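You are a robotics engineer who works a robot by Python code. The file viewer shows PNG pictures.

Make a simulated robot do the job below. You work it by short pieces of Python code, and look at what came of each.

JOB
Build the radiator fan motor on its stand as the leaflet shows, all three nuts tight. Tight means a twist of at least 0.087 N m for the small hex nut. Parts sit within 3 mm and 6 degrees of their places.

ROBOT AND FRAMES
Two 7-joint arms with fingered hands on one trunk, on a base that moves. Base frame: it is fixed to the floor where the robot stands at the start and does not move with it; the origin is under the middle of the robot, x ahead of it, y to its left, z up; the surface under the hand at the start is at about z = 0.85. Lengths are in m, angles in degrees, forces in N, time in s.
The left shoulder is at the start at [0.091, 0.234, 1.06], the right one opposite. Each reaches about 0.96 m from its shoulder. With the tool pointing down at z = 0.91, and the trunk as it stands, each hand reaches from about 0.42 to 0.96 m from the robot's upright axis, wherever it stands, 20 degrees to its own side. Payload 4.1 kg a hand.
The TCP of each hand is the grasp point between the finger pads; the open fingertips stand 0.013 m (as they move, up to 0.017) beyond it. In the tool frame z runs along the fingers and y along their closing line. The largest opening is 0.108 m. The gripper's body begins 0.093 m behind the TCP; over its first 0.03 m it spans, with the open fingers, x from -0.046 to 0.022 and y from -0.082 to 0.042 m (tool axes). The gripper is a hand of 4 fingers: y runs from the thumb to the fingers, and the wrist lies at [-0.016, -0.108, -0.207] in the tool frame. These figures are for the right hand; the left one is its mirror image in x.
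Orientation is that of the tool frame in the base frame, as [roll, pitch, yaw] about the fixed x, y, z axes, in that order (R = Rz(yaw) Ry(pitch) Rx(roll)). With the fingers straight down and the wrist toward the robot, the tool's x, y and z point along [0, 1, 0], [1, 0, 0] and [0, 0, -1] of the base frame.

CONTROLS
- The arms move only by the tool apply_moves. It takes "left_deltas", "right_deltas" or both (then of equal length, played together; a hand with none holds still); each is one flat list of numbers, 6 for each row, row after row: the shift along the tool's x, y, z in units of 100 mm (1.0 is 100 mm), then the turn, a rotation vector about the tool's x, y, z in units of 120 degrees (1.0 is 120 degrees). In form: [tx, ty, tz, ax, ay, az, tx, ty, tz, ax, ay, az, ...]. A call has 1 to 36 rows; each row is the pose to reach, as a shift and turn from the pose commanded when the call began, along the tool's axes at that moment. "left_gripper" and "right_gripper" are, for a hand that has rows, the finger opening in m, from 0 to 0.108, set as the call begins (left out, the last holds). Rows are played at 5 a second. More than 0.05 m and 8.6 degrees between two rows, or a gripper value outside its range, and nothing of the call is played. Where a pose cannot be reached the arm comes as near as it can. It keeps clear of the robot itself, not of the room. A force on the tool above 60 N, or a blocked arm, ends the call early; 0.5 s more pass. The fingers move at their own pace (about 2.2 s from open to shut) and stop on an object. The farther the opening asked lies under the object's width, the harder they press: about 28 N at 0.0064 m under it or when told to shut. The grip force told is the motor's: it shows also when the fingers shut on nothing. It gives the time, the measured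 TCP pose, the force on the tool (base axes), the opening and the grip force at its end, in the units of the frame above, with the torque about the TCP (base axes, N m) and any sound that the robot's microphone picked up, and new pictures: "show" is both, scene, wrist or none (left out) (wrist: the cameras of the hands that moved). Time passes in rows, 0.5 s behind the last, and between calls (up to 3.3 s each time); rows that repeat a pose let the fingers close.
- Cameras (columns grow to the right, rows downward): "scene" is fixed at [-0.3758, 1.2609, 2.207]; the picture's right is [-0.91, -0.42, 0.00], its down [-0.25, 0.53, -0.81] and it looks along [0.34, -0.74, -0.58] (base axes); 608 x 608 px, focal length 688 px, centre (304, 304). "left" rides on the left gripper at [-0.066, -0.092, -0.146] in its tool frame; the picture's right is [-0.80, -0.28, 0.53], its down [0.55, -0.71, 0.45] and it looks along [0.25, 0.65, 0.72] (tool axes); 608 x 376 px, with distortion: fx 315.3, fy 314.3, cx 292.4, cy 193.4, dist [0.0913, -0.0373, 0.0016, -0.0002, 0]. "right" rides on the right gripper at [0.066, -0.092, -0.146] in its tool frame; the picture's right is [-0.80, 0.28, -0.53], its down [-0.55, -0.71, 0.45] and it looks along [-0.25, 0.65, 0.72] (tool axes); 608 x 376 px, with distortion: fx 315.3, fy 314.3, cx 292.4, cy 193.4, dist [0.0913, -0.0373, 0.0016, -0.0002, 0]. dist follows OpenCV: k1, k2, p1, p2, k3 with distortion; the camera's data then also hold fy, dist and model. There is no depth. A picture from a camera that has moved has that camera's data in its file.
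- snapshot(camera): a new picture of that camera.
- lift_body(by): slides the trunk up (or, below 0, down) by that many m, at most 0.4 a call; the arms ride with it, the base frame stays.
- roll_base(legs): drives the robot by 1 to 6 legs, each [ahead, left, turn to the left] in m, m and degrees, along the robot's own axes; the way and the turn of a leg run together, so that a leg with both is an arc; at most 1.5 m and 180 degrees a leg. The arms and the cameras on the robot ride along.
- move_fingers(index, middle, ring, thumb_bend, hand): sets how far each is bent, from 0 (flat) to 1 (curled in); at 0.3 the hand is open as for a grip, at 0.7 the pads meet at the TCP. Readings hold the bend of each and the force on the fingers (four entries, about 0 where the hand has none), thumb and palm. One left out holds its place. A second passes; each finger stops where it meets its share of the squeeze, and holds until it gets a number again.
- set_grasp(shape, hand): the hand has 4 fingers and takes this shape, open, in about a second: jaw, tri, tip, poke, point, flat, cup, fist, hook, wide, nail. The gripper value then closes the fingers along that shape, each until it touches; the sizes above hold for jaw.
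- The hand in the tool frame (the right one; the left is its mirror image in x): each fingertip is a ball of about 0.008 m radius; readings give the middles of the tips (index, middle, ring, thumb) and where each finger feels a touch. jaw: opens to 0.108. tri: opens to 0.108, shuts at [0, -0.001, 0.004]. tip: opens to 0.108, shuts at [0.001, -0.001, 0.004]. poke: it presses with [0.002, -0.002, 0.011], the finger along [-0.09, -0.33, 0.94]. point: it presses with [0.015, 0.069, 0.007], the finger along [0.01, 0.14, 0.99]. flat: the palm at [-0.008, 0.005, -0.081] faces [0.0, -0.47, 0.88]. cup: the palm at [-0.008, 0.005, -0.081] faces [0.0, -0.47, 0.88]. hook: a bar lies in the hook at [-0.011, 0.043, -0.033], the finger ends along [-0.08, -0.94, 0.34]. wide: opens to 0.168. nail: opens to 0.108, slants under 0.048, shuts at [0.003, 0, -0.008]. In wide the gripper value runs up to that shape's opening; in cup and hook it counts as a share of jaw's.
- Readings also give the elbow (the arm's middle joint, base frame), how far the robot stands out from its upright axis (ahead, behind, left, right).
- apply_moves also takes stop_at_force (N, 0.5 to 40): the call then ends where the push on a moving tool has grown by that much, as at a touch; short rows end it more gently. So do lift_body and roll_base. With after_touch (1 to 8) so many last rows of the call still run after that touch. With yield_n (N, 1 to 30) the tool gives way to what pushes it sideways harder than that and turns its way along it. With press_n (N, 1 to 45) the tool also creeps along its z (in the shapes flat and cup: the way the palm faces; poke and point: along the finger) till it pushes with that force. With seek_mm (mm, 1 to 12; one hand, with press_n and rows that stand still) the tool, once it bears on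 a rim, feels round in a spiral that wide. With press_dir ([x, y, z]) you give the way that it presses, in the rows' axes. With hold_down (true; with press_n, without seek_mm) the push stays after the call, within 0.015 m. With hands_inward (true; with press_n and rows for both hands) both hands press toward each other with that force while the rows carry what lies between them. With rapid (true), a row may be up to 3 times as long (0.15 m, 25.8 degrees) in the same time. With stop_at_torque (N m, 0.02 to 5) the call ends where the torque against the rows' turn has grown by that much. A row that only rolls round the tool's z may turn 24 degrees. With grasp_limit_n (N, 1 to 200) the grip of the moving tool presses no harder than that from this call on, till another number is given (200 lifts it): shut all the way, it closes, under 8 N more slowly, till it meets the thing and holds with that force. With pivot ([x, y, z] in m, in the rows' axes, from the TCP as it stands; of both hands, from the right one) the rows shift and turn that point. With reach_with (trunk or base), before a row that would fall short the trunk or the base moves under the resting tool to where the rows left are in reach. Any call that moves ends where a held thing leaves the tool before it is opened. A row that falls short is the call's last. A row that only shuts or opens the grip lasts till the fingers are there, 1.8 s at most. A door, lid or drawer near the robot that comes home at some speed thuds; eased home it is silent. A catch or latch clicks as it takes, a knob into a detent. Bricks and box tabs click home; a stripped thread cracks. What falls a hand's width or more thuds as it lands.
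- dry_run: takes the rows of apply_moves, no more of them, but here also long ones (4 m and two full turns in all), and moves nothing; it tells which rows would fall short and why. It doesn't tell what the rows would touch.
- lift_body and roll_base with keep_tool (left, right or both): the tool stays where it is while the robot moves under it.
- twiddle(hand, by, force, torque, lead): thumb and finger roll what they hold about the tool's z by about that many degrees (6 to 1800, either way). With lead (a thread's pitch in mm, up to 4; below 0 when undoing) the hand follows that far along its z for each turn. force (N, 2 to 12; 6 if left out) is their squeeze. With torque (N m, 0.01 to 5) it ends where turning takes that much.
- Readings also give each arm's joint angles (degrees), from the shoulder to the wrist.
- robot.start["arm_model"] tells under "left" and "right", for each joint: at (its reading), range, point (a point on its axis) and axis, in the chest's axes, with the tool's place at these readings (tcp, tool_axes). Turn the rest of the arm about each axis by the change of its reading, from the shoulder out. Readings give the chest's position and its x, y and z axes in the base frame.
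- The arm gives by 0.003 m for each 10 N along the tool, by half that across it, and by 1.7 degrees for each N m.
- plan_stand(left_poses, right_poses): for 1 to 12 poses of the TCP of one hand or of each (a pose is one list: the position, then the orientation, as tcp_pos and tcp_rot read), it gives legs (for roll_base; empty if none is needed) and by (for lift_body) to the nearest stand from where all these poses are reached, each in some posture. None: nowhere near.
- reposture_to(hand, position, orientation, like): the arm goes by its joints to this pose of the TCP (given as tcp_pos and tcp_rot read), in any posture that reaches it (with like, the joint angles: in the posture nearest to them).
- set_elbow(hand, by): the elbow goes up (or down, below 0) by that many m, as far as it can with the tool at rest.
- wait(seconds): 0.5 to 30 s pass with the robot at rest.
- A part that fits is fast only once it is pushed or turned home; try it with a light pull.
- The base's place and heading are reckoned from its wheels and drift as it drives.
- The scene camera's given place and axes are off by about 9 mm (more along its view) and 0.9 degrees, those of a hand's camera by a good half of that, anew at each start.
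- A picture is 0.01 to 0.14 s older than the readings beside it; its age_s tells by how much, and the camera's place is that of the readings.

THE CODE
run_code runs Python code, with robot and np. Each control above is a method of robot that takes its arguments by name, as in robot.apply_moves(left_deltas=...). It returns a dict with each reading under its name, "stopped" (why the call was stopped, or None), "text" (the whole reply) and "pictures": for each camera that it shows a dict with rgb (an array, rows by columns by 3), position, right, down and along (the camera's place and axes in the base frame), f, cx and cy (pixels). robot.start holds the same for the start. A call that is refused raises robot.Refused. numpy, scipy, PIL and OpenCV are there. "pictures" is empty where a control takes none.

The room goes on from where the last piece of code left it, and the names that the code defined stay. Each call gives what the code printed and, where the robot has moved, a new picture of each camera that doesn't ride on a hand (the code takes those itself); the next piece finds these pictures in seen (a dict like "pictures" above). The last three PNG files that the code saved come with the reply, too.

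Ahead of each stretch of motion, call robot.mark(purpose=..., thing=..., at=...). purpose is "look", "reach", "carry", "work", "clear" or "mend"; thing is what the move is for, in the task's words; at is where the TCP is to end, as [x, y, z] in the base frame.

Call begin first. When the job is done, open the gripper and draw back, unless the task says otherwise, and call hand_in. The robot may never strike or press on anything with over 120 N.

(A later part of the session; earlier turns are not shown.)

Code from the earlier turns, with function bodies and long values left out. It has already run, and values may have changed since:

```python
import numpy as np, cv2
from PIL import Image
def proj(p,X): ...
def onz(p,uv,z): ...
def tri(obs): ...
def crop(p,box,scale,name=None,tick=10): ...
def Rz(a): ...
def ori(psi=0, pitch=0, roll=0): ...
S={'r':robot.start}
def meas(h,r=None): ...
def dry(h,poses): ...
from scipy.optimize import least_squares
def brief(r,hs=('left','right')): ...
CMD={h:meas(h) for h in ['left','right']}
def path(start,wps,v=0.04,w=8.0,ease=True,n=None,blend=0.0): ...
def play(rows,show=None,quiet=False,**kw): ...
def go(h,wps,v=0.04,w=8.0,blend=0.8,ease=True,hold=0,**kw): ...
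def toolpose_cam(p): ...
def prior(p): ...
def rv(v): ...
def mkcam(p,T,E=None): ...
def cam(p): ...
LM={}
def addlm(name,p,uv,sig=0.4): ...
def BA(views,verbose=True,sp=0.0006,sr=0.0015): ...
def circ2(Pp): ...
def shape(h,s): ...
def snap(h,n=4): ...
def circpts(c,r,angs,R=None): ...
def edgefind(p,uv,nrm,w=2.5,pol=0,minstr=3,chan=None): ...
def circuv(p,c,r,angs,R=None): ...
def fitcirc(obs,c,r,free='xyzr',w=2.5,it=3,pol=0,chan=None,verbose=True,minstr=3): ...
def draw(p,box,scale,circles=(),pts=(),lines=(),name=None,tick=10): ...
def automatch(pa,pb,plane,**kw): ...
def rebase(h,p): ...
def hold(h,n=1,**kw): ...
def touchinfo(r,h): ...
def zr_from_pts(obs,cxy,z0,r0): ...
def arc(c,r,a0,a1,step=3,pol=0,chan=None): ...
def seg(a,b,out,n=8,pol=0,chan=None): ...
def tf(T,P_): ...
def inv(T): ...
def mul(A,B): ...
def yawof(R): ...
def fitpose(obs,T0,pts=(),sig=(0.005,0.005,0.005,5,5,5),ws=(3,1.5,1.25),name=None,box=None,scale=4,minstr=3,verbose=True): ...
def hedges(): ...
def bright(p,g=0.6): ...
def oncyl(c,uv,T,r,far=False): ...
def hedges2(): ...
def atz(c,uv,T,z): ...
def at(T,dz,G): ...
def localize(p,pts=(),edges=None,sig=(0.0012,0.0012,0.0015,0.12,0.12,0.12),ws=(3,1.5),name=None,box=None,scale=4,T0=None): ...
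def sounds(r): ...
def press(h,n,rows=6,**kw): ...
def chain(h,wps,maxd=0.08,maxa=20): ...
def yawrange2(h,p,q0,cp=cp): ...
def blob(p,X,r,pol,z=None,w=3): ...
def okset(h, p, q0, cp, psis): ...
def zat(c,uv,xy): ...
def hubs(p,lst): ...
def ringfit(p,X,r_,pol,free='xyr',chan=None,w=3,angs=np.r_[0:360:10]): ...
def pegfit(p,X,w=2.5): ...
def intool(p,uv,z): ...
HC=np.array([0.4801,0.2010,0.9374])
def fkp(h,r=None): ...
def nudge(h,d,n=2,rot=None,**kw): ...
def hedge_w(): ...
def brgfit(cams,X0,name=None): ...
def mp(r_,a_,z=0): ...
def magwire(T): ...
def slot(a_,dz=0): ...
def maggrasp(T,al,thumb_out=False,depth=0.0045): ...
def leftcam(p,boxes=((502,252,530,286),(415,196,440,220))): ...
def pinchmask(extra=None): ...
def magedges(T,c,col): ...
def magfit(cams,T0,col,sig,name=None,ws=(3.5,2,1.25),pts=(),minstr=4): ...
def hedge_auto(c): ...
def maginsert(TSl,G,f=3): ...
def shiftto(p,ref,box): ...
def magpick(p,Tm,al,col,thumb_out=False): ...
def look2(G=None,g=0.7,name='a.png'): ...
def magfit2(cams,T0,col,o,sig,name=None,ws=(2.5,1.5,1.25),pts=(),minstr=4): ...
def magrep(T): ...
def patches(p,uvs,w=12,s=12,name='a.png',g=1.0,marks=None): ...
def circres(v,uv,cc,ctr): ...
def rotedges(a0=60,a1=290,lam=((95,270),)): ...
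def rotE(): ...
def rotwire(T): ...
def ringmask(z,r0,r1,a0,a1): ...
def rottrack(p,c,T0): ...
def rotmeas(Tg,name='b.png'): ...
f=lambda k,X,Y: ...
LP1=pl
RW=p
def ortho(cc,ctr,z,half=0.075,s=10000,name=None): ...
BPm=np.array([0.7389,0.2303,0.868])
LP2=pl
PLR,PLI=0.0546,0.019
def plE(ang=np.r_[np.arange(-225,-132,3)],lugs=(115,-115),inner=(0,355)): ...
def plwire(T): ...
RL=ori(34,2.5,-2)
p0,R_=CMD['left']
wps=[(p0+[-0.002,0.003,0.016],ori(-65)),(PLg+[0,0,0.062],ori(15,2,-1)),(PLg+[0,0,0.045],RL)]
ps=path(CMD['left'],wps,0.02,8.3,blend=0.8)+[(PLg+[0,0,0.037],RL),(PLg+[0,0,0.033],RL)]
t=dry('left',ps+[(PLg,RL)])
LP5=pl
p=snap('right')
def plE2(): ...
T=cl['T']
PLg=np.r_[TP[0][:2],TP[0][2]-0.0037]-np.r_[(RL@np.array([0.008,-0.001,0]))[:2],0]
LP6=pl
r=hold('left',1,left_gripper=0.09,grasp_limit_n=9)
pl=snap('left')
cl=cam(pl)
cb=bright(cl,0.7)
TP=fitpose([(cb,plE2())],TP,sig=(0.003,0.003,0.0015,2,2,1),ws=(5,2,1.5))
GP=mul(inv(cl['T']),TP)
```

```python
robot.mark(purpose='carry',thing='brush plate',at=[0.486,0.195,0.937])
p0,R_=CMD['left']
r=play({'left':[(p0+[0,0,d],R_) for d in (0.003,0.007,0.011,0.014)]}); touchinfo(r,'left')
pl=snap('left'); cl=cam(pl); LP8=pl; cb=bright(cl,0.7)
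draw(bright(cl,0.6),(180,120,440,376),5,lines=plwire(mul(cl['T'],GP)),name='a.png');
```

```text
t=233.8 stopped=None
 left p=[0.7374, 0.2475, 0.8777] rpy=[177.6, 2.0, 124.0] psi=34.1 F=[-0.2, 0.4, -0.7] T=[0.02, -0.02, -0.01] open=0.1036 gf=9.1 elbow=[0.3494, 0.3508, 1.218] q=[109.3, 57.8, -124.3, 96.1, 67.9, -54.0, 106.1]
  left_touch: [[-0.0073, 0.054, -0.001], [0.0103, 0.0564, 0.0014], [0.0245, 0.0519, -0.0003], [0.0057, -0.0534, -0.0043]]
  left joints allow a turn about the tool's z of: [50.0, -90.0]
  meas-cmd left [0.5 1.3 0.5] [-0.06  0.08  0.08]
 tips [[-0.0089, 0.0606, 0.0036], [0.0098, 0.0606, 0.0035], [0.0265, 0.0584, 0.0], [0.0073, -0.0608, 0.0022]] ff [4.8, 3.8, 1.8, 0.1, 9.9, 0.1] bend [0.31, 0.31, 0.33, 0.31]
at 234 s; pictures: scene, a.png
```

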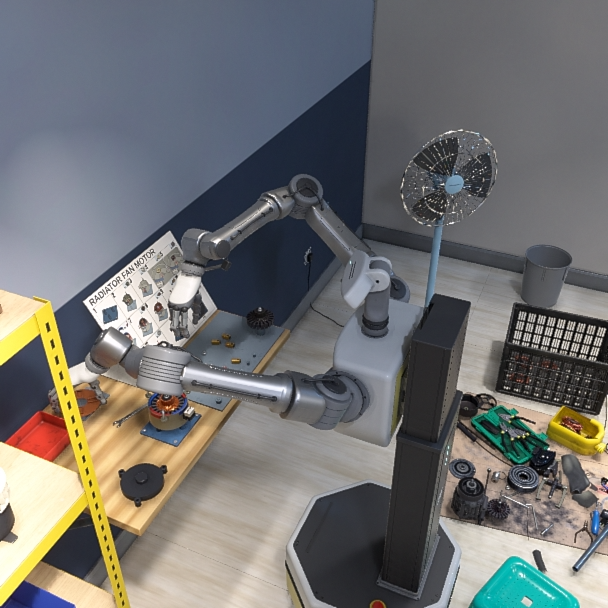

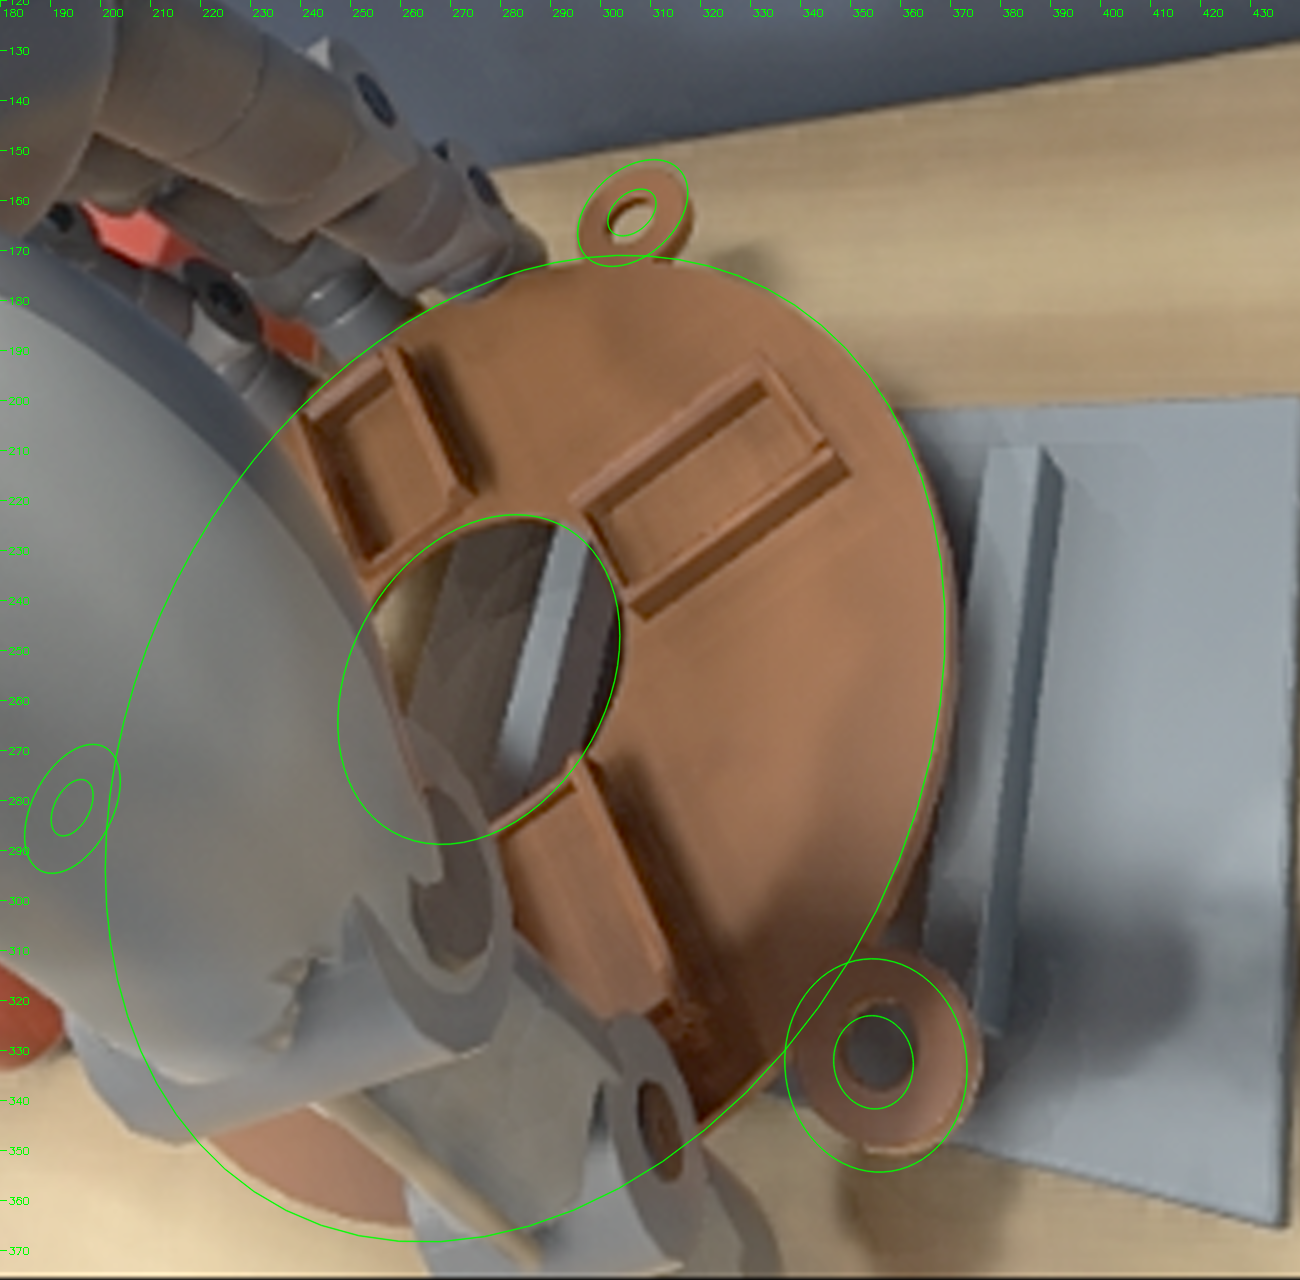

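```python
def sil(ctr,r_,angs,t,T0,c,hole=False,chan=None,pol=0):
    o=tf(inv(T0),c['position'])[0]-np.array(ctr); E=[]
    angs=np.array(angs,float); n=np.c_[np.cos(np.radians(angs)),np.sin(np.radians(angs))]
    face=(n@o[:2]-r_>0)
    if hole: face=~face
    P_=np.c_[np.array(ctr[:2])+n*r_,np.where(face,ctr[2]-t,ctr[2])]
    return dict(P=P_,T=np.c_[-n[:,1],n[:,0],0*angs]*1e-4,O=np.c_[n,0*angs]*1e-4,pol=pol,chan=chan)
PM=dict(R=0.0546,ri=0.019,rl=0.061,lr=0.008,hr=0.0035,t=0.002)
def plE3(T0,c,outer,lugs,inner,M=None):
    M=M or PM; co=(-1,1,0); ci=(1,-1,0)
    E=[sil((0,0,0),M['R'],outer,M['t'],T0,c,chan=co),sil((0,0,0),M['ri'],inner,M['t'],T0,c,True,chan=ci)]
    for a in lugs:
        E.append(sil(mp(M['rl'],a),M['lr'],np.arange(a-100,a+101,10),M['t'],T0,c,chan=co)); E.append(sil(mp(M['rl'],a),M['hr'],np.arange(0,360,20),M['t'],T0,c,True,chan=ci))
    return E
oA=np.r_[np.arange(-228,-130,3),np.arange(-98,-60,3)]; oB=np.r_[np.arange(-100,-12,3),np.arange(-140,-128,3),np.arange(12,60,3)]
inA=np.r_[np.arange(70,110,5),np.arange(160,200,5),np.arange(-110,-70,5),np.arange(-20,20,5)]; inB=np.r_[np.arange(-110,-70,4),np.arange(-20,20,4),np.arange(70,100,4)]
sets=[(bright(cam(LP1),0.7),(BPm,Rz(-0.3)),oA,(115,-115),inA),(bright(cam(LP2),0.7),(np.array([0.74,0.2283,0.8668]),Rz(-0.1)),oA,(115,-115),inA[:24]),(bright(cam(LP5),0.7),(np.array([0.7316,0.2523,0.8669]),Rz(-6.4)),oB,(0,-115),inB),(bright(cam(LP6),0.7),(np.array([0.7301,0.2535,0.8675]),Rz(-6.2)),oB,(0,-115),inB)]
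keys=['R','ri','lr','hr','t']
Ts=[s_[1] for s_ in sets]
for it in range(3):
    data=[]
    for k,(cc,_,o_,l_,i_) in enumerate(sets):
        Ts[k]=fitpose([(cc,plE3(Ts[k],cc,o_,l_,i_))],Ts[k],sig=(0.002,0.002,0.002,0.3,0.3,1),ws=(2,1.25),verbose=it==2)
        ee=[]
        for ed in plE3(Ts[k],cc,o_,l_,i_):
            uv=proj(cc,tf(Ts[k],ed['P'])); t_=proj(cc,tf(Ts[k],ed['P']+ed['T']))-uv; t_/=np.linalg.norm(t_,axis=1,keepdims=True); n=np.c_[-t_[:,1],t_[:,0]]; n*=np.sign((n*(proj(cc,tf(Ts[k],ed['P']+ed['O']))-uv)).sum(1))[:,None]
            e,ok=edgefind(cc,uv,n,1.5,0,3,ed['chan']); ee.append((e,n,ok))
        data.append(ee)
    def res(v):
        M=dict(PM,**dict(zip(keys,v[:5]))); out=[]
        for k,(cc,_,o_,l_,i_) in enumerate(sets):
            w=v[5+4*k:9+4*k]; T=(Ts[k][0]+w[:3],Rz(w[3]*1000)@Ts[k][1])
            for ed,(e,n,ok) in zip(plE3(Ts[k],cc,o_,l_,i_,M),data[k]): out.append((((proj(cc,tf(T,ed['P']))-e)*n).sum(1))[ok])
        return np.concatenate(out)
    s=least_squares(res,np.r_[[PM[k] for k in keys],np.zeros(16)],loss='soft_l1',f_scale=0.3,x_scale=1e-3); PM.update(zip(keys,s.x[:5])); print({k:round(v*1000,2) for k,v in PM.items()},np.median(np.abs(s.fun)))
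    for k in range(4): w=s.x[5+4*k:9+4*k]; Ts[k]=(Ts[k][0]+w[:3],Rz(w[3]*1000)@Ts[k][1])
def plwire(T):
    a=np.arange(0,361,5); return [tf(T,circpts((0,0,0),r_,a)) for r_ in (PM['R'],PM['ri'])]+[tf(T,circpts(mp(PM['rl'],k),r_,a)) for k in (0,115,-115) for r_ in (PM['lr'],PM['hr'])]
T0=mul(cl['T'],GP)
T1=fitpose([],T0,pts=[(cb,mp(0.061,0),(306.5,163.5)),(cb,mp(0.061,-115),(355.5,328.5))],sig=(0.002,0.002,0.001,2,2,2))
TP=fitpose([(cb,plE3(T1,cb,oB,(0,-115),inB))],T1,sig=(0.003,0.003,0.0015,2,2,1),ws=(3,1.5,1.25))
GP=mul(inv(cl['T']),TP); print('in tool',GP[0].round(4))
draw(bright(cl,0.6),(180,120,440,376),5,lines=plwire(TP),name='a.png');
```

```text
{'R': np.float64(55.03), 'ri': np.float64(19.25), 'rl': 61.0, 'lr': np.float64(8.04), 'hr': np.float64(3.36), 't': np.float64(1.32)} 0.20199260352973847
{'R': np.float64(55.12), 'ri': np.float64(19.24), 'rl': 61.0, 'lr': np.float64(8.09), 'hr': np.float64(3.35), 't': np.float64(1.21)} 0.18882618315522787
pose [0.7398 0.2294 0.8661] yaw -0.33 zaxis [-0.15  0.26] n 155 med px 0.13 sd [0.06 0.09 0.23] [0.17 0.17 0.06]
pose [0.7406 0.2277 0.8665] yaw -0.47 zaxis [-0.35  0.35] n 143 med px 0.22 sd [0.07 0.1  0.21] [0.15 0.16 0.07]
pose [0.7316 0.253  0.8663] yaw -6.23 zaxis [-0.34 -0.03] n 155 med px 0.18 sd [0.08 0.11 0.24] [0.15 0.15 0.06]
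pose [0.7309 0.2549 0.8661] yaw -6.41 zaxis [-0.35 -0.67] n 139 med px 0.19 sd [0.09 0.12 0.21] [0.15 0.14 0.07]
{'R': np.float64(55.16), 'ri': np.float64(19.22), 'rl': 61.0, 'lr': np.float64(8.12), 'hr': np.float64(3.33), 't': np.float64(1.12)} 0.18916799477312696
pose [0.7335 0.2534 0.8817] yaw -4.35 zaxis [0.66 0.81] n 4 med px 0.02 sd [0.48 0.71 0.93] [1.85 0.65 0.28]
pose [0.7345 0.2556 0.8787] yaw -4.74 zaxis [-0.55 -1.23] n 128 med px 0.24 sd [0.13 0.17 0.35] [0.19 0.23 0.08]
in tool [ 0.0085  0.0024 -0.0014]
at 234 s; pictures: a.png
```

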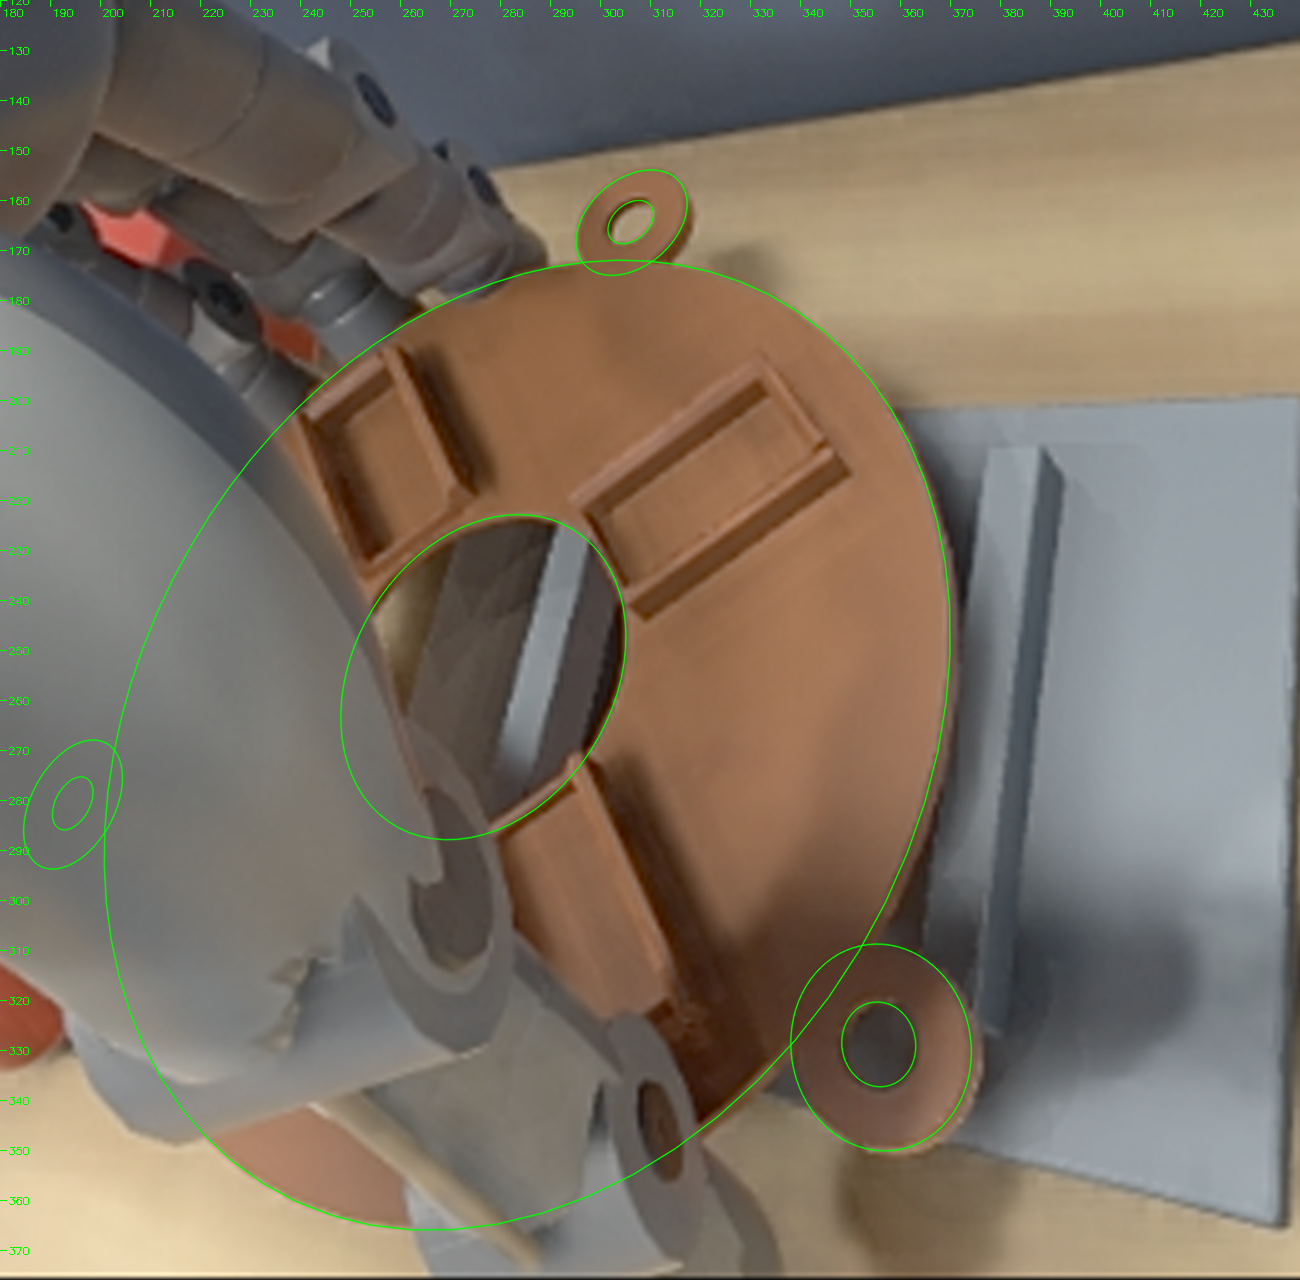

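```python
GP=(np.array([0.008,0.0015,-0.0026]),GP[1])
TPs=(HC+[0,0,0.0014],Rz(-0.6))
Ph,Rh=at(TPs,0.033,GP); print(Ph.round(4),yawof(Rh)-90,Rh[:,2])
p0,R_=CMD['left']
Pm=np.array([0.60,0.215,1.0])
wps=[(p0+[0,-0.002,0.04],R_),(np.array([0.70,0.235,0.985]),Rh),(Pm,Rh)]
r=go('left',wps,v=0.028,blend=1.0); touchinfo(r,'left')
assert r['stopped'] is None
r=robot.lift_body(by=-0.14,keep_tool='both'); S['r']=r; brief(r,['left','right']); touchinfo(r,'left'); print(r['chest position'])
for h in ('left','right'): print(h,((meas(h)[0]-CMD[h][0])*1000).round(1))
```

```text
[0.484  0.1937 0.9695] 38.06261322342294 [ 0.04554683 -0.02395232 -0.99867501]
t=236.2 stopped=None
 left p=[0.5997, 0.2168, 1.0] rpy=[178.6, 2.7, 128.2] psi=38.3 F=[0.6, 0.2, -1.0] T=[-0.02, -0.01, -0.01] open=0.1075 gf=9.1 elbow=[0.2481, 0.3965, 1.3004] q=[128.8, 71.0, -122.7, 122.3, 76.7, -71.1, 112.6]
  left_touch: [[-0.0072, 0.0549, -0.0003], [0.0096, 0.0547, 0.0006], [0.0252, 0.0517, -0.0018], [0.0068, -0.0541, -0.0045]]
  left joints allow a turn about the tool's z of: [250.0, -110.0]
  meas-cmd left [-0.3  1.8  0. ] [ 0.11 -0.16  0.15]
 tips [[-0.0081, 0.0609, 0.0043], [0.0098, 0.0606, 0.0035], [0.0265, 0.0584, 0.0], [0.0073, -0.0608, 0.0022]] ff [4.4, 4.0, 1.6, 0.1, 9.3, 0.0] bend [0.3, 0.31, 0.33, 0.3]
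t=238.9 stopped=None
 left p=[0.5992, 0.2157, 1.0013] rpy=[178.7, 2.6, 128.1] psi=38.2 F=[-0.5, 0.6, -0.2] T=[0.01, -0.02, -0.01] open=0.1073 gf=9.6 elbow=[0.2203, 0.3792, 1.1993] q=[139.5, 70.1, -117.3, 109.9, 92.6, -79.7, 96.4]
 right p=[0.524, 0.0002, 1.0274] rpy=[-179.9, -0.1, 179.7] psi=89.7 F=[0.8, -0.1, -0.3] T=[-0.02, -0.01, 0.0] open=0.0468 gf=0.0 elbow=[0.3305, -0.3807, 1.179] q=[125.5, 44.3, -82.2, 83.9, 142.4, -64.9, -23.5]
  left_touch: [[-0.0059, 0.0528, 0.0015], [0.0098, 0.055, 0.0023], [0.0247, 0.0524, -0.0021], [0.0059, -0.0538, -0.004]]
 tips [[-0.0083, 0.059, 0.0034], [0.0098, 0.0606, 0.0035], [0.0283, 0.0568, 0.0008], [0.0084, -0.061, 0.0019]] ff [5.7, 3.4, 1.4, 0.0, 9.8, 0.0] bend [0.31, 0.31, 0.34, 0.3]
[-0.0368, -0.071, 0.9033]
left [-0.8  0.7  1.3]
right [-1.   0.2 -2.6]
at 239 s; pictures: scene
```

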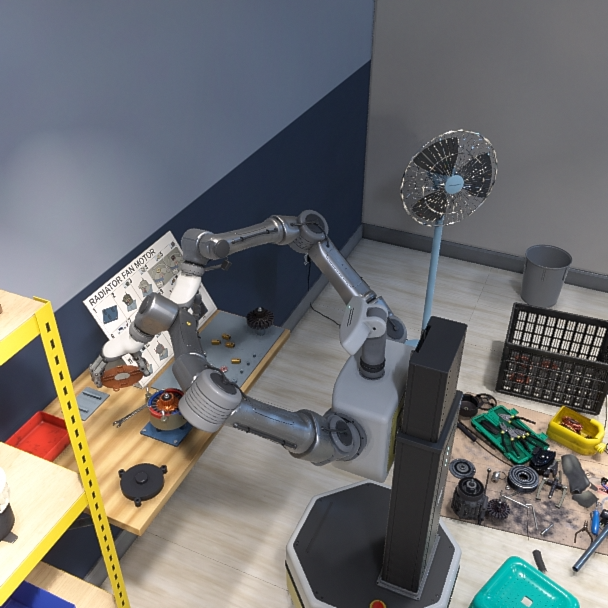

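```python
pl=snap('left'); cl=cam(pl); cb=bright(cl,0.7); T0=mul(cl['T'],GP)
TP=fitpose([(cb,plE3(T0,cb,oB,(0,-115),inB))],T0,sig=(0.001,0.001,0.0006,2,2,1),ws=(3,1.5,1.25))
GP=mul(inv(cl['T']),TP); print('in tool',GP[0].round(4))
Ph,Rh=at(TPs,0.034,GP); print(Ph.round(4))
wps=[(Ph+[0.012,0.002,0.028],Rh),(Ph+[0,0,0.018],Rh),(Ph+[0,0,0.008],Rh)]
ps=path(CMD['left'],wps,0.024,8,blend=0.4)+[(Ph+[0,0,0.003],Rh),(Ph,Rh)]
t=dry('left',ps+[(Ph-[0.006,0,0.036],Rh)]); print(t[:200]); assert t.startswith('every row'); print(np.round([q[0] for q in ps],3))
r=play({'left':ps}); touchinfo(r,'left')
pl=snap('left'); cl=cam(pl); p=snap('right'); c=cam(p)
lmk=[LM[k]['X'] for k in ('s0','sL','sR','bFL','bFR','bBL','bBR')]
Image.fromarray(np.vstack([draw(bright(q,0.7),(0,0,608,376),2,pts=lmk,lines=plwire(mul(cl['T'],GP)),tick=20) for q in (c,cl)])).save('a.png')
```

```text
pose [0.595  0.2236 1.0011] yaw -0.51 zaxis [-0.2  -1.67] n 64 med px 0.36 sd [0.13 0.18 0.4 ] [0.35 0.32 0.11]
in tool [ 0.0088  0.0007 -0.0011]
[0.4849 0.1936 0.9723]
every row is in reach
left fingertips at the last pose, as now bent (base frame): [[0.531, 0.224, 0.934], [0.52, 0.239, 0.932], [0.506, 0.252, 0.934], [0.425, 0.163, 0.934]]
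[[0.588 0.213 1.   ]
 [0.567 0.209 1.   ]
 [0.545 0.205 1.   ]
 [0.524 0.201 1.   ]
 [0.503 0.197 1.   ]
 [0.487 0.194 0.989]
 [0.485 0.194 0.98 ]
 [0.485 0.194 0.975]
 [0.485 0.194 0.972]]
t=241.2 stopped=None
 left p=[0.4837, 0.1934, 0.9741] rpy=[179.7, 3.8, 128.0] psi=38.0 F=[0.3, -1.4, 0.4] T=[0.01, -0.05, -0.04] open=0.1057 gf=9.2 elbow=[0.1633, 0.4188, 1.1903] q=[146.8, 79.8, -116.0, 132.7, 94.9, -84.7, 109.9]
  left_touch: [[-0.007, 0.0531, 0.0006], [0.009, 0.055, 0.0018], [0.0249, 0.0528, -0.0022], [0.0056, -0.0531, -0.0029]]
  left joints allow a turn about the tool's z of: [260.0, -100.0]
  meas-cmd left [-1.2 -0.2  1.8] [ 0.11 -0.13  0.01]
 tips [[-0.0088, 0.0599, 0.0034], [0.0092, 0.0604, 0.0045], [0.027, 0.0577, 0.0001], [0.0067, -0.0609, 0.0021]] ff [4.5, 4.1, 1.5, 0.1, 9.3, 0.1] bend [0.3, 0.31, 0.33, 0.31]
at 241 s; pictures: scene, a.png
```

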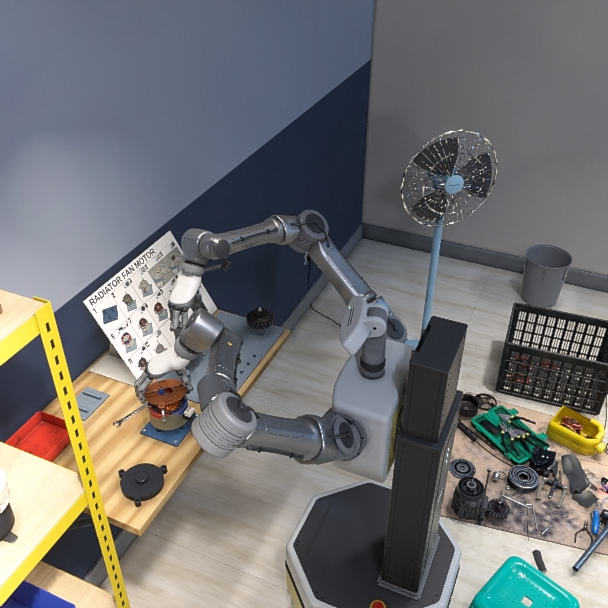

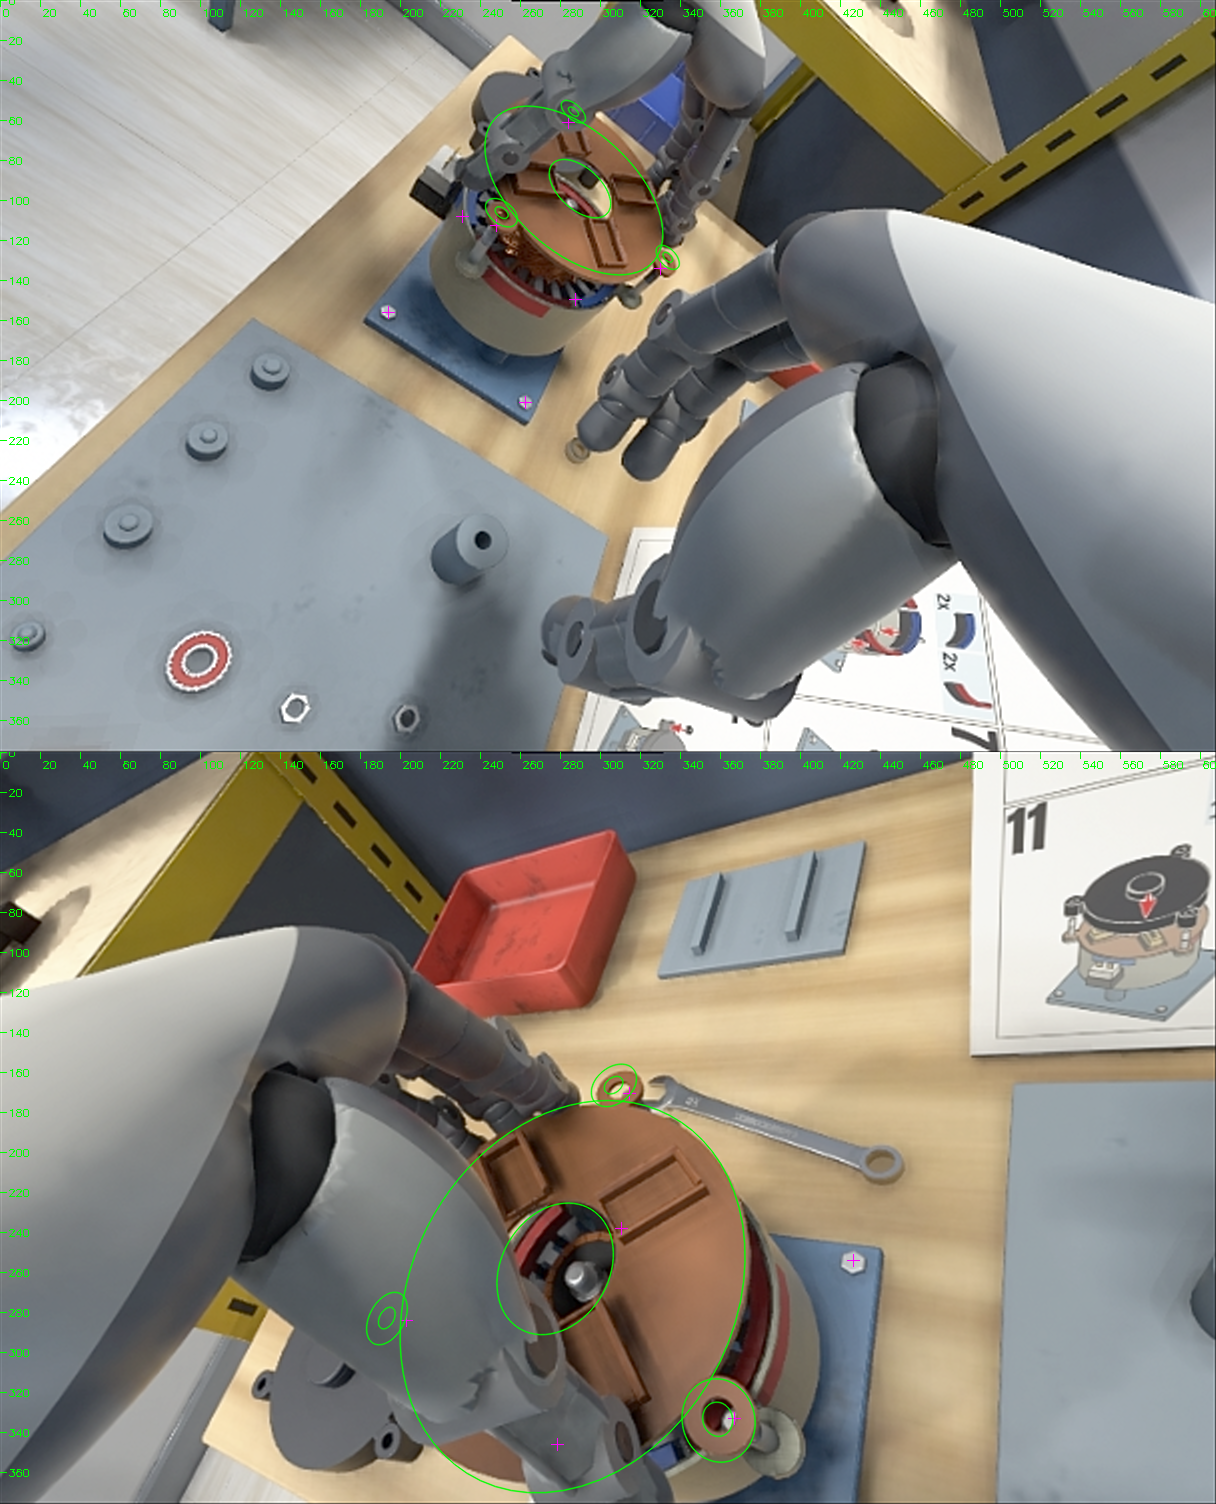

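```python
Image.fromarray(np.hstack([crop(bright(RW,0.7),(215,40,355,170),7),crop(bright(p,0.7),(215,40,355,170),7)])).save('a.png')
draw(bright(cl,0.7),(230,145,450,376),6,name='b.png');
```

```text
at 241 s; pictures: a.png, b.png
```

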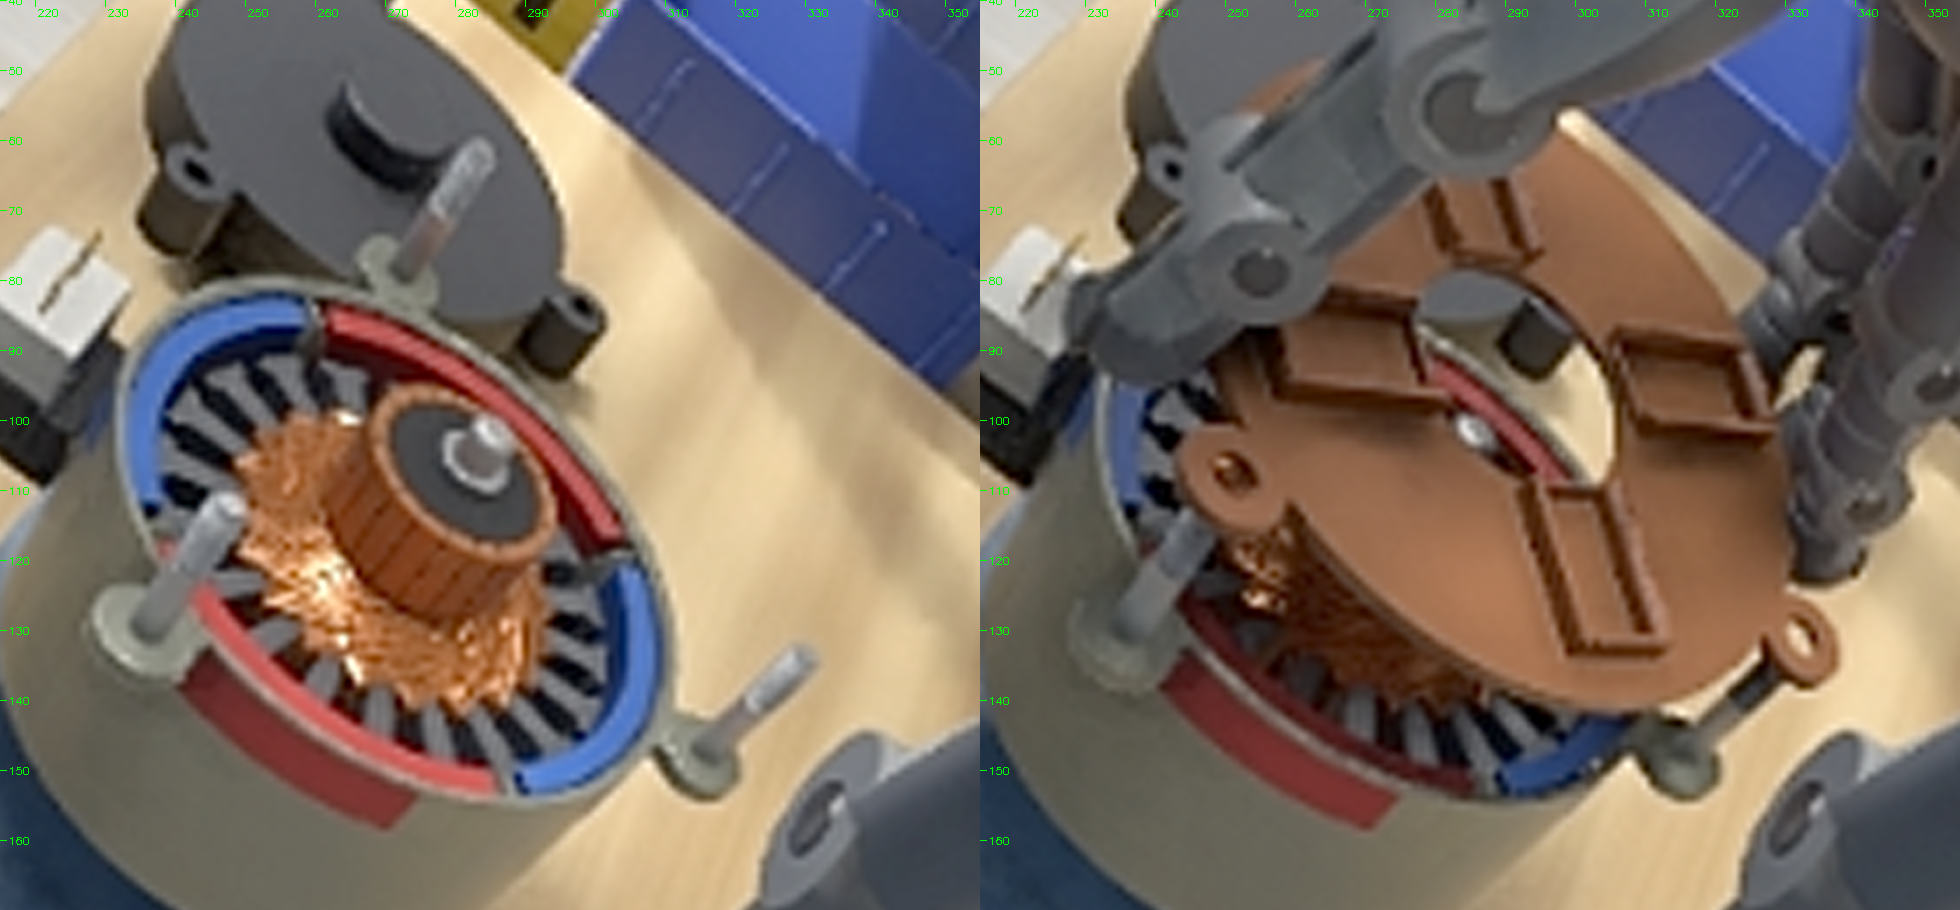

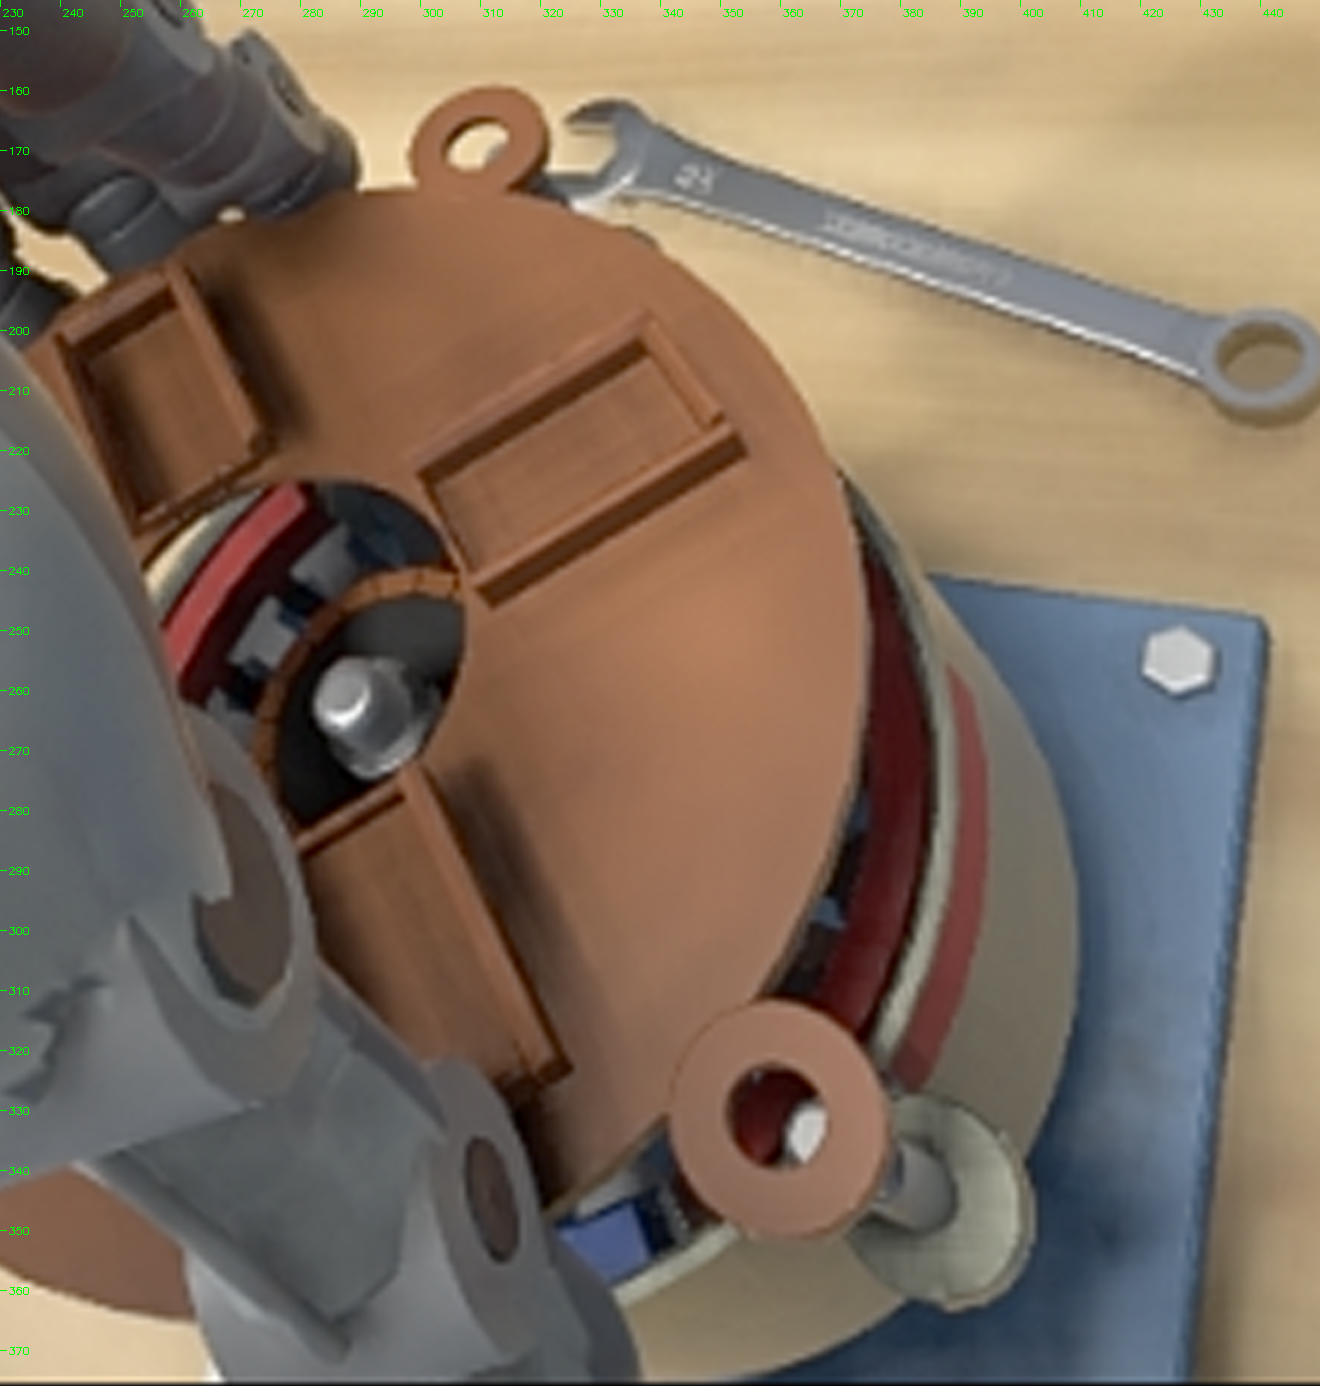

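```python
patches(RW,[proj(cam(RW),LM[k]['X'])[0] for k in ('bFR','bBR')],name='c.png')
cRW=localize(RW,pts=[('s0',(329.7,133.9)),('sR',(247.9,112.4)),('sL',(283.6,61.9)),('bFR',(194.0,155.8)),('bBR',(262.6,200.8))])
def rightcam(p,ref=None,boxes=((180,145,205,172),(250,190,272,216))):
    ref=ref or RW; c=dict(cam(ref)); sh=[shiftto(p,ref,b) for b in boxes]; d=np.mean([s for s,m in sh if m>0.7],0); print('right shift',d.round(2),[round(m,2) for s,m in sh])
    c['rgb']=p['rgb']; c['cx']=c['cx']+d[0]; c['cy']=c['cy']+d[1]; return c
c=rightcam(p)
SH=fitcirc([(bright(cRW,0.7),np.arange(0,360,6))],np.r_[HC[:2],0.954],0.0143,'xy',chan=(1,0,-1)); 
tip,_=tri([(cRW,np.array([285.7,102.0])),(cl,np.array([286.7,262.0]))]); print('shaft tip',tip.round(4),_)
cl=localize(pl,pts=[('bBR',(426.3,255.0)),('sR',(366.3,333.8)),(np.r_[HC[:2],0.9627],(286.7,262.0)),('s0',(313.5,172.3))],edges=[arc(np.r_[LM['lR']['X'][:2],HC[2]],0.008,-140,-30,10,-1)])
cb=bright(cl,0.7); crb=bright(c,0.7)
pts=[(cb,mp(0.061,0),(309.3,168.8)),(cb,mp(0.061,-115),(359.2,330.6)),(crb,mp(0.061,0),(332.4,130.8)),(crb,mp(0.061,-115),(251.3,107.2))]
T1=fitpose([],mul(cl['T'],GP),pts=pts,sig=(0.002,0.002,0.002,4,4,3))
oR=np.r_[np.arange(-100,-12,3),np.arange(70,100,3)]
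TP=fitpose([(cb,plE3(T1,cb,oB,(0,-115),inB)),(crb,plE3(T1,crb,oR,(0,),np.r_[np.arange(-20,20,5),np.arange(70,110,5)]))],T1,sig=(0.003,0.003,0.002,3,3,2),ws=(3,1.5,1.25))
def plrep(T):
    for a,k in ((0,'s0'),(115,'sL'),(-115,'sR')): print(k,((tf(T,mp(0.061,a))[0]-LM[k]['X'])*1000).round(1))
    print('centre',((T[0]-HC)*1000).round(1))
plrep(TP); GP=mul(inv(cl['T']),TP); print(GP[0].round(4))
Image.fromarray(np.hstack([draw(crb,(215,40,355,170),6,lines=plwire(TP)),draw(cb,(180,140,440,400),3,lines=plwire(TP))])).save('a.png')
```

```text
localize d [ 0.1 -1.3  1.2] [ 0.06 -0.01  0.03] res [[-0.1, 0.2], [-0.1, 0.0], [0.1, -0.5], [0.1, 0.2], [0.1, 0.1]]
right shift [0.04 0.  ] [0.91, 0.99]
circle [0.4806 0.2026 0.954  0.0143] n [45] med 0.33
shaft tip [0.4798 0.2026 0.9615] [array([-0.6, -0.2]), array([ 0. , -1.1])]
localize d [ 1.3 -0.6  0.1] [0.04 0.03 0.07] res [[-0.4, 0.6], [-1.2, 2.4], [-0.2, 0.0], [0.1, -0.1]]
pose [0.4803 0.2014 0.9727] yaw -0.26 zaxis [ 2.74 -0.05] n 8 med px 0.41 sd [0.17 0.23 1.51] [2.26 1.41 0.15]
pose [0.4805 0.2019 0.9754] yaw -0.34 zaxis [ 5.54 -5.45] n 218 med px 0.26 sd [0.05 0.08 0.13] [0.11 0.11 0.06]
s0 [0.1 1.7 3.9]
sL [ 1.   0.7 16.5]
sR [0.5 1.  6.7]
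centre [ 0.4  0.9 38. ]
[ 0.0084  0.0015 -0.0031]
at 241 s; pictures: c.png, a.png
```

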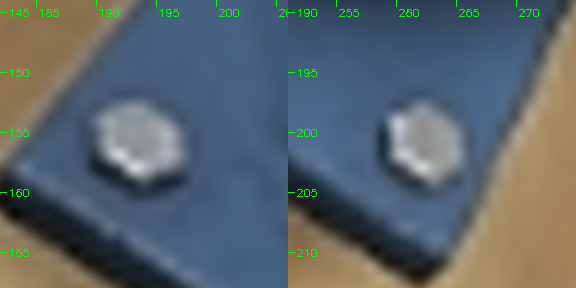

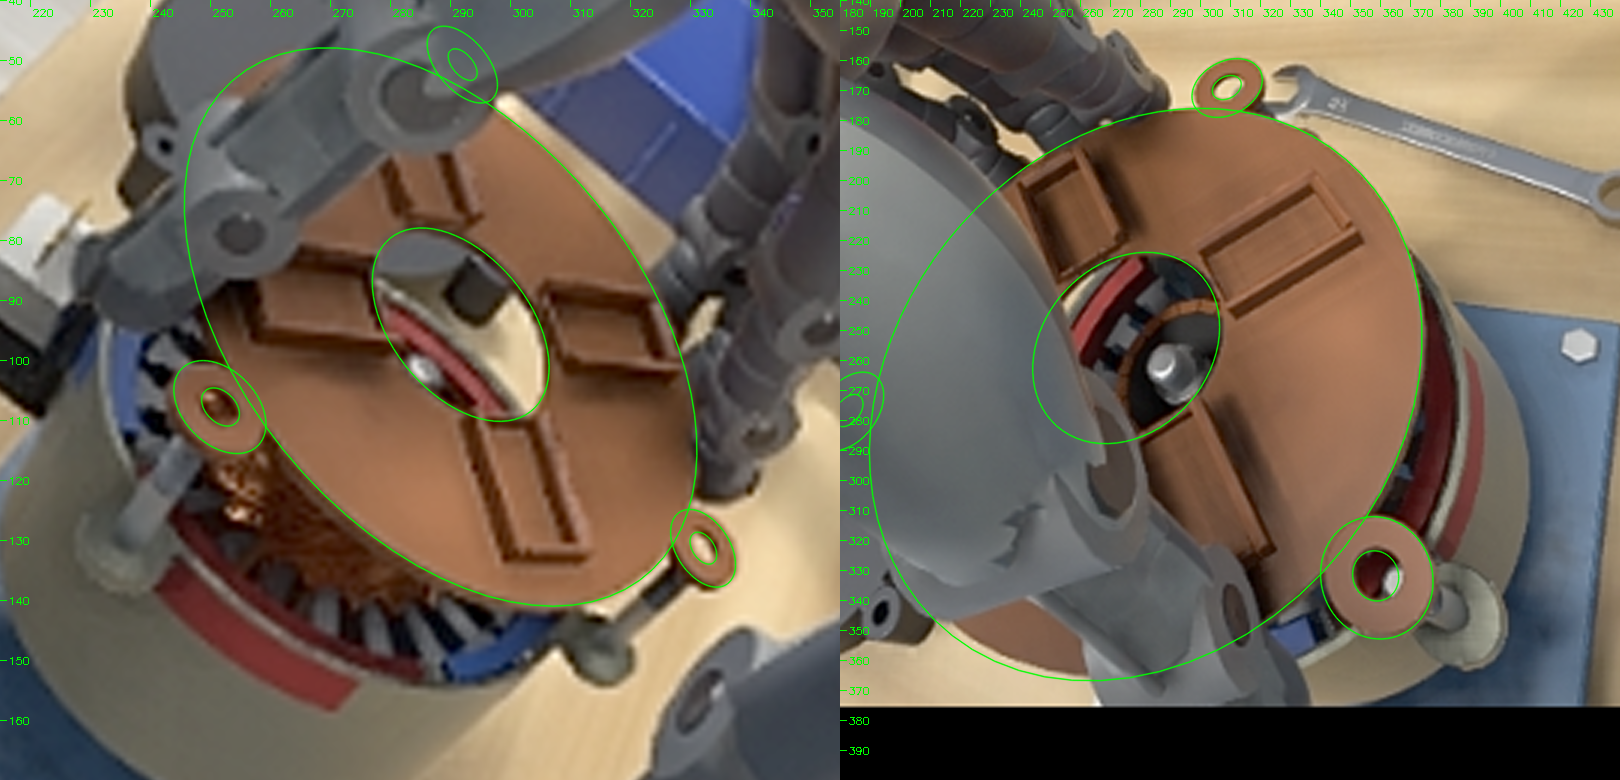

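```python
pl2=snap('left'); print(shiftto(pl2,pl,(340,308,380,352)),shiftto(pl2,pl,(296,156,324,178)))
st={'s0':onz(cl,np.array([[313.5,172.3]]),0.966)[0],'sR':onz(cl,np.array([[366.3,333.8]]),0.966)[0]}
for k,v in st.items(): print(k,'left',((v-LM[k]['X'])*1000).round(1),'right',((onz(cRW,np.array([{'s0':(329.7,133.9),'sR':(247.9,112.4)}[k]]),0.966)[0]-LM[k]['X'])*1000).round(1))
print(onz(cl,np.array([[309.3,168.8]]),0.9694).round(4),onz(cl,np.array([[359.2,330.6]]),0.9727).round(4),tf(TP,np.array([mp(0.061,0),mp(0.061,-115)])).round(4))
```

```text
(array([-0.0032444 , -0.00070667], dtype=float32), 0.9999027848243713) (array([-0.00167227, -0.00261021], dtype=float32), 0.9999554753303528)
s0 left [-0.3 -0.3  0.5] right [-0.2 -0.2  0.5]
sR left [ 1.1 -0.3  0. ] right [0.1 0.1 0. ]
[[0.5414 0.2011 0.9694]] [[0.4546 0.1467 0.9727]] [[0.5413 0.2015 0.9694]
 [0.4541 0.147  0.9727]]
at 241 s; pictures: none, as the robot has not moved
```

```python
p0,R_=CMD['left']; f0=fkp('left'); d=np.array([-0.0003,-0.0012,0])
ps=[(p0+d+[0,0,-z],R_) for z in (0.001,0.0035,0.007,0.0105,0.012)]
r=play({'left':ps},stop_at_force=4); touchinfo(r,'left'); sounds(r); df=fkp('left')-f0; print('fk',(df*1000).round(1))
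pl=snap('left'); cl=cam(pl); p=snap('right'); c=rightcam(p)
Image.fromarray(np.hstack([draw(bright(c,0.7),(215,40,355,170),6),draw(bright(cl,0.7),(180,116,440,376),3)])).save('a.png')
```

```text
t=242.8 stopped=None
 left p=[0.4838, 0.1932, 0.9621] rpy=[179.7, 3.8, 128.0] psi=38.0 F=[0.6, -0.8, -0.7] T=[-0.01, -0.02, -0.04] open=0.1069 gf=8.9 elbow=[0.1674, 0.4194, 1.1888] q=[145.8, 79.9, -116.2, 134.1, 93.7, -84.0, 111.4]
  left_touch: [[-0.0079, 0.0542, 0.0025], [0.0089, 0.0566, 0.0003], [0.0245, 0.053, -0.0029], [0.0063, -0.0527, -0.0032]]
  left joints allow a turn about the tool's z of: [260.0, -100.0]
  meas-cmd left [-0.8  0.8  1.8] [ 0.11 -0.13  0.01]
 tips [[-0.0088, 0.0599, 0.0034], [0.0092, 0.0604, 0.0045], [0.0267, 0.0586, 0.0004], [0.0072, -0.06, 0.0018]] ff [4.3, 4.6, 1.2, 0.1, 8.6, 0.0] bend [0.3, 0.31, 0.33, 0.3]
fk [ -0.7  -1.6 -11.4]
right shift [ 0.03 -0.06] [0.89, 0.99]
at 243 s; pictures: scene, a.png
```

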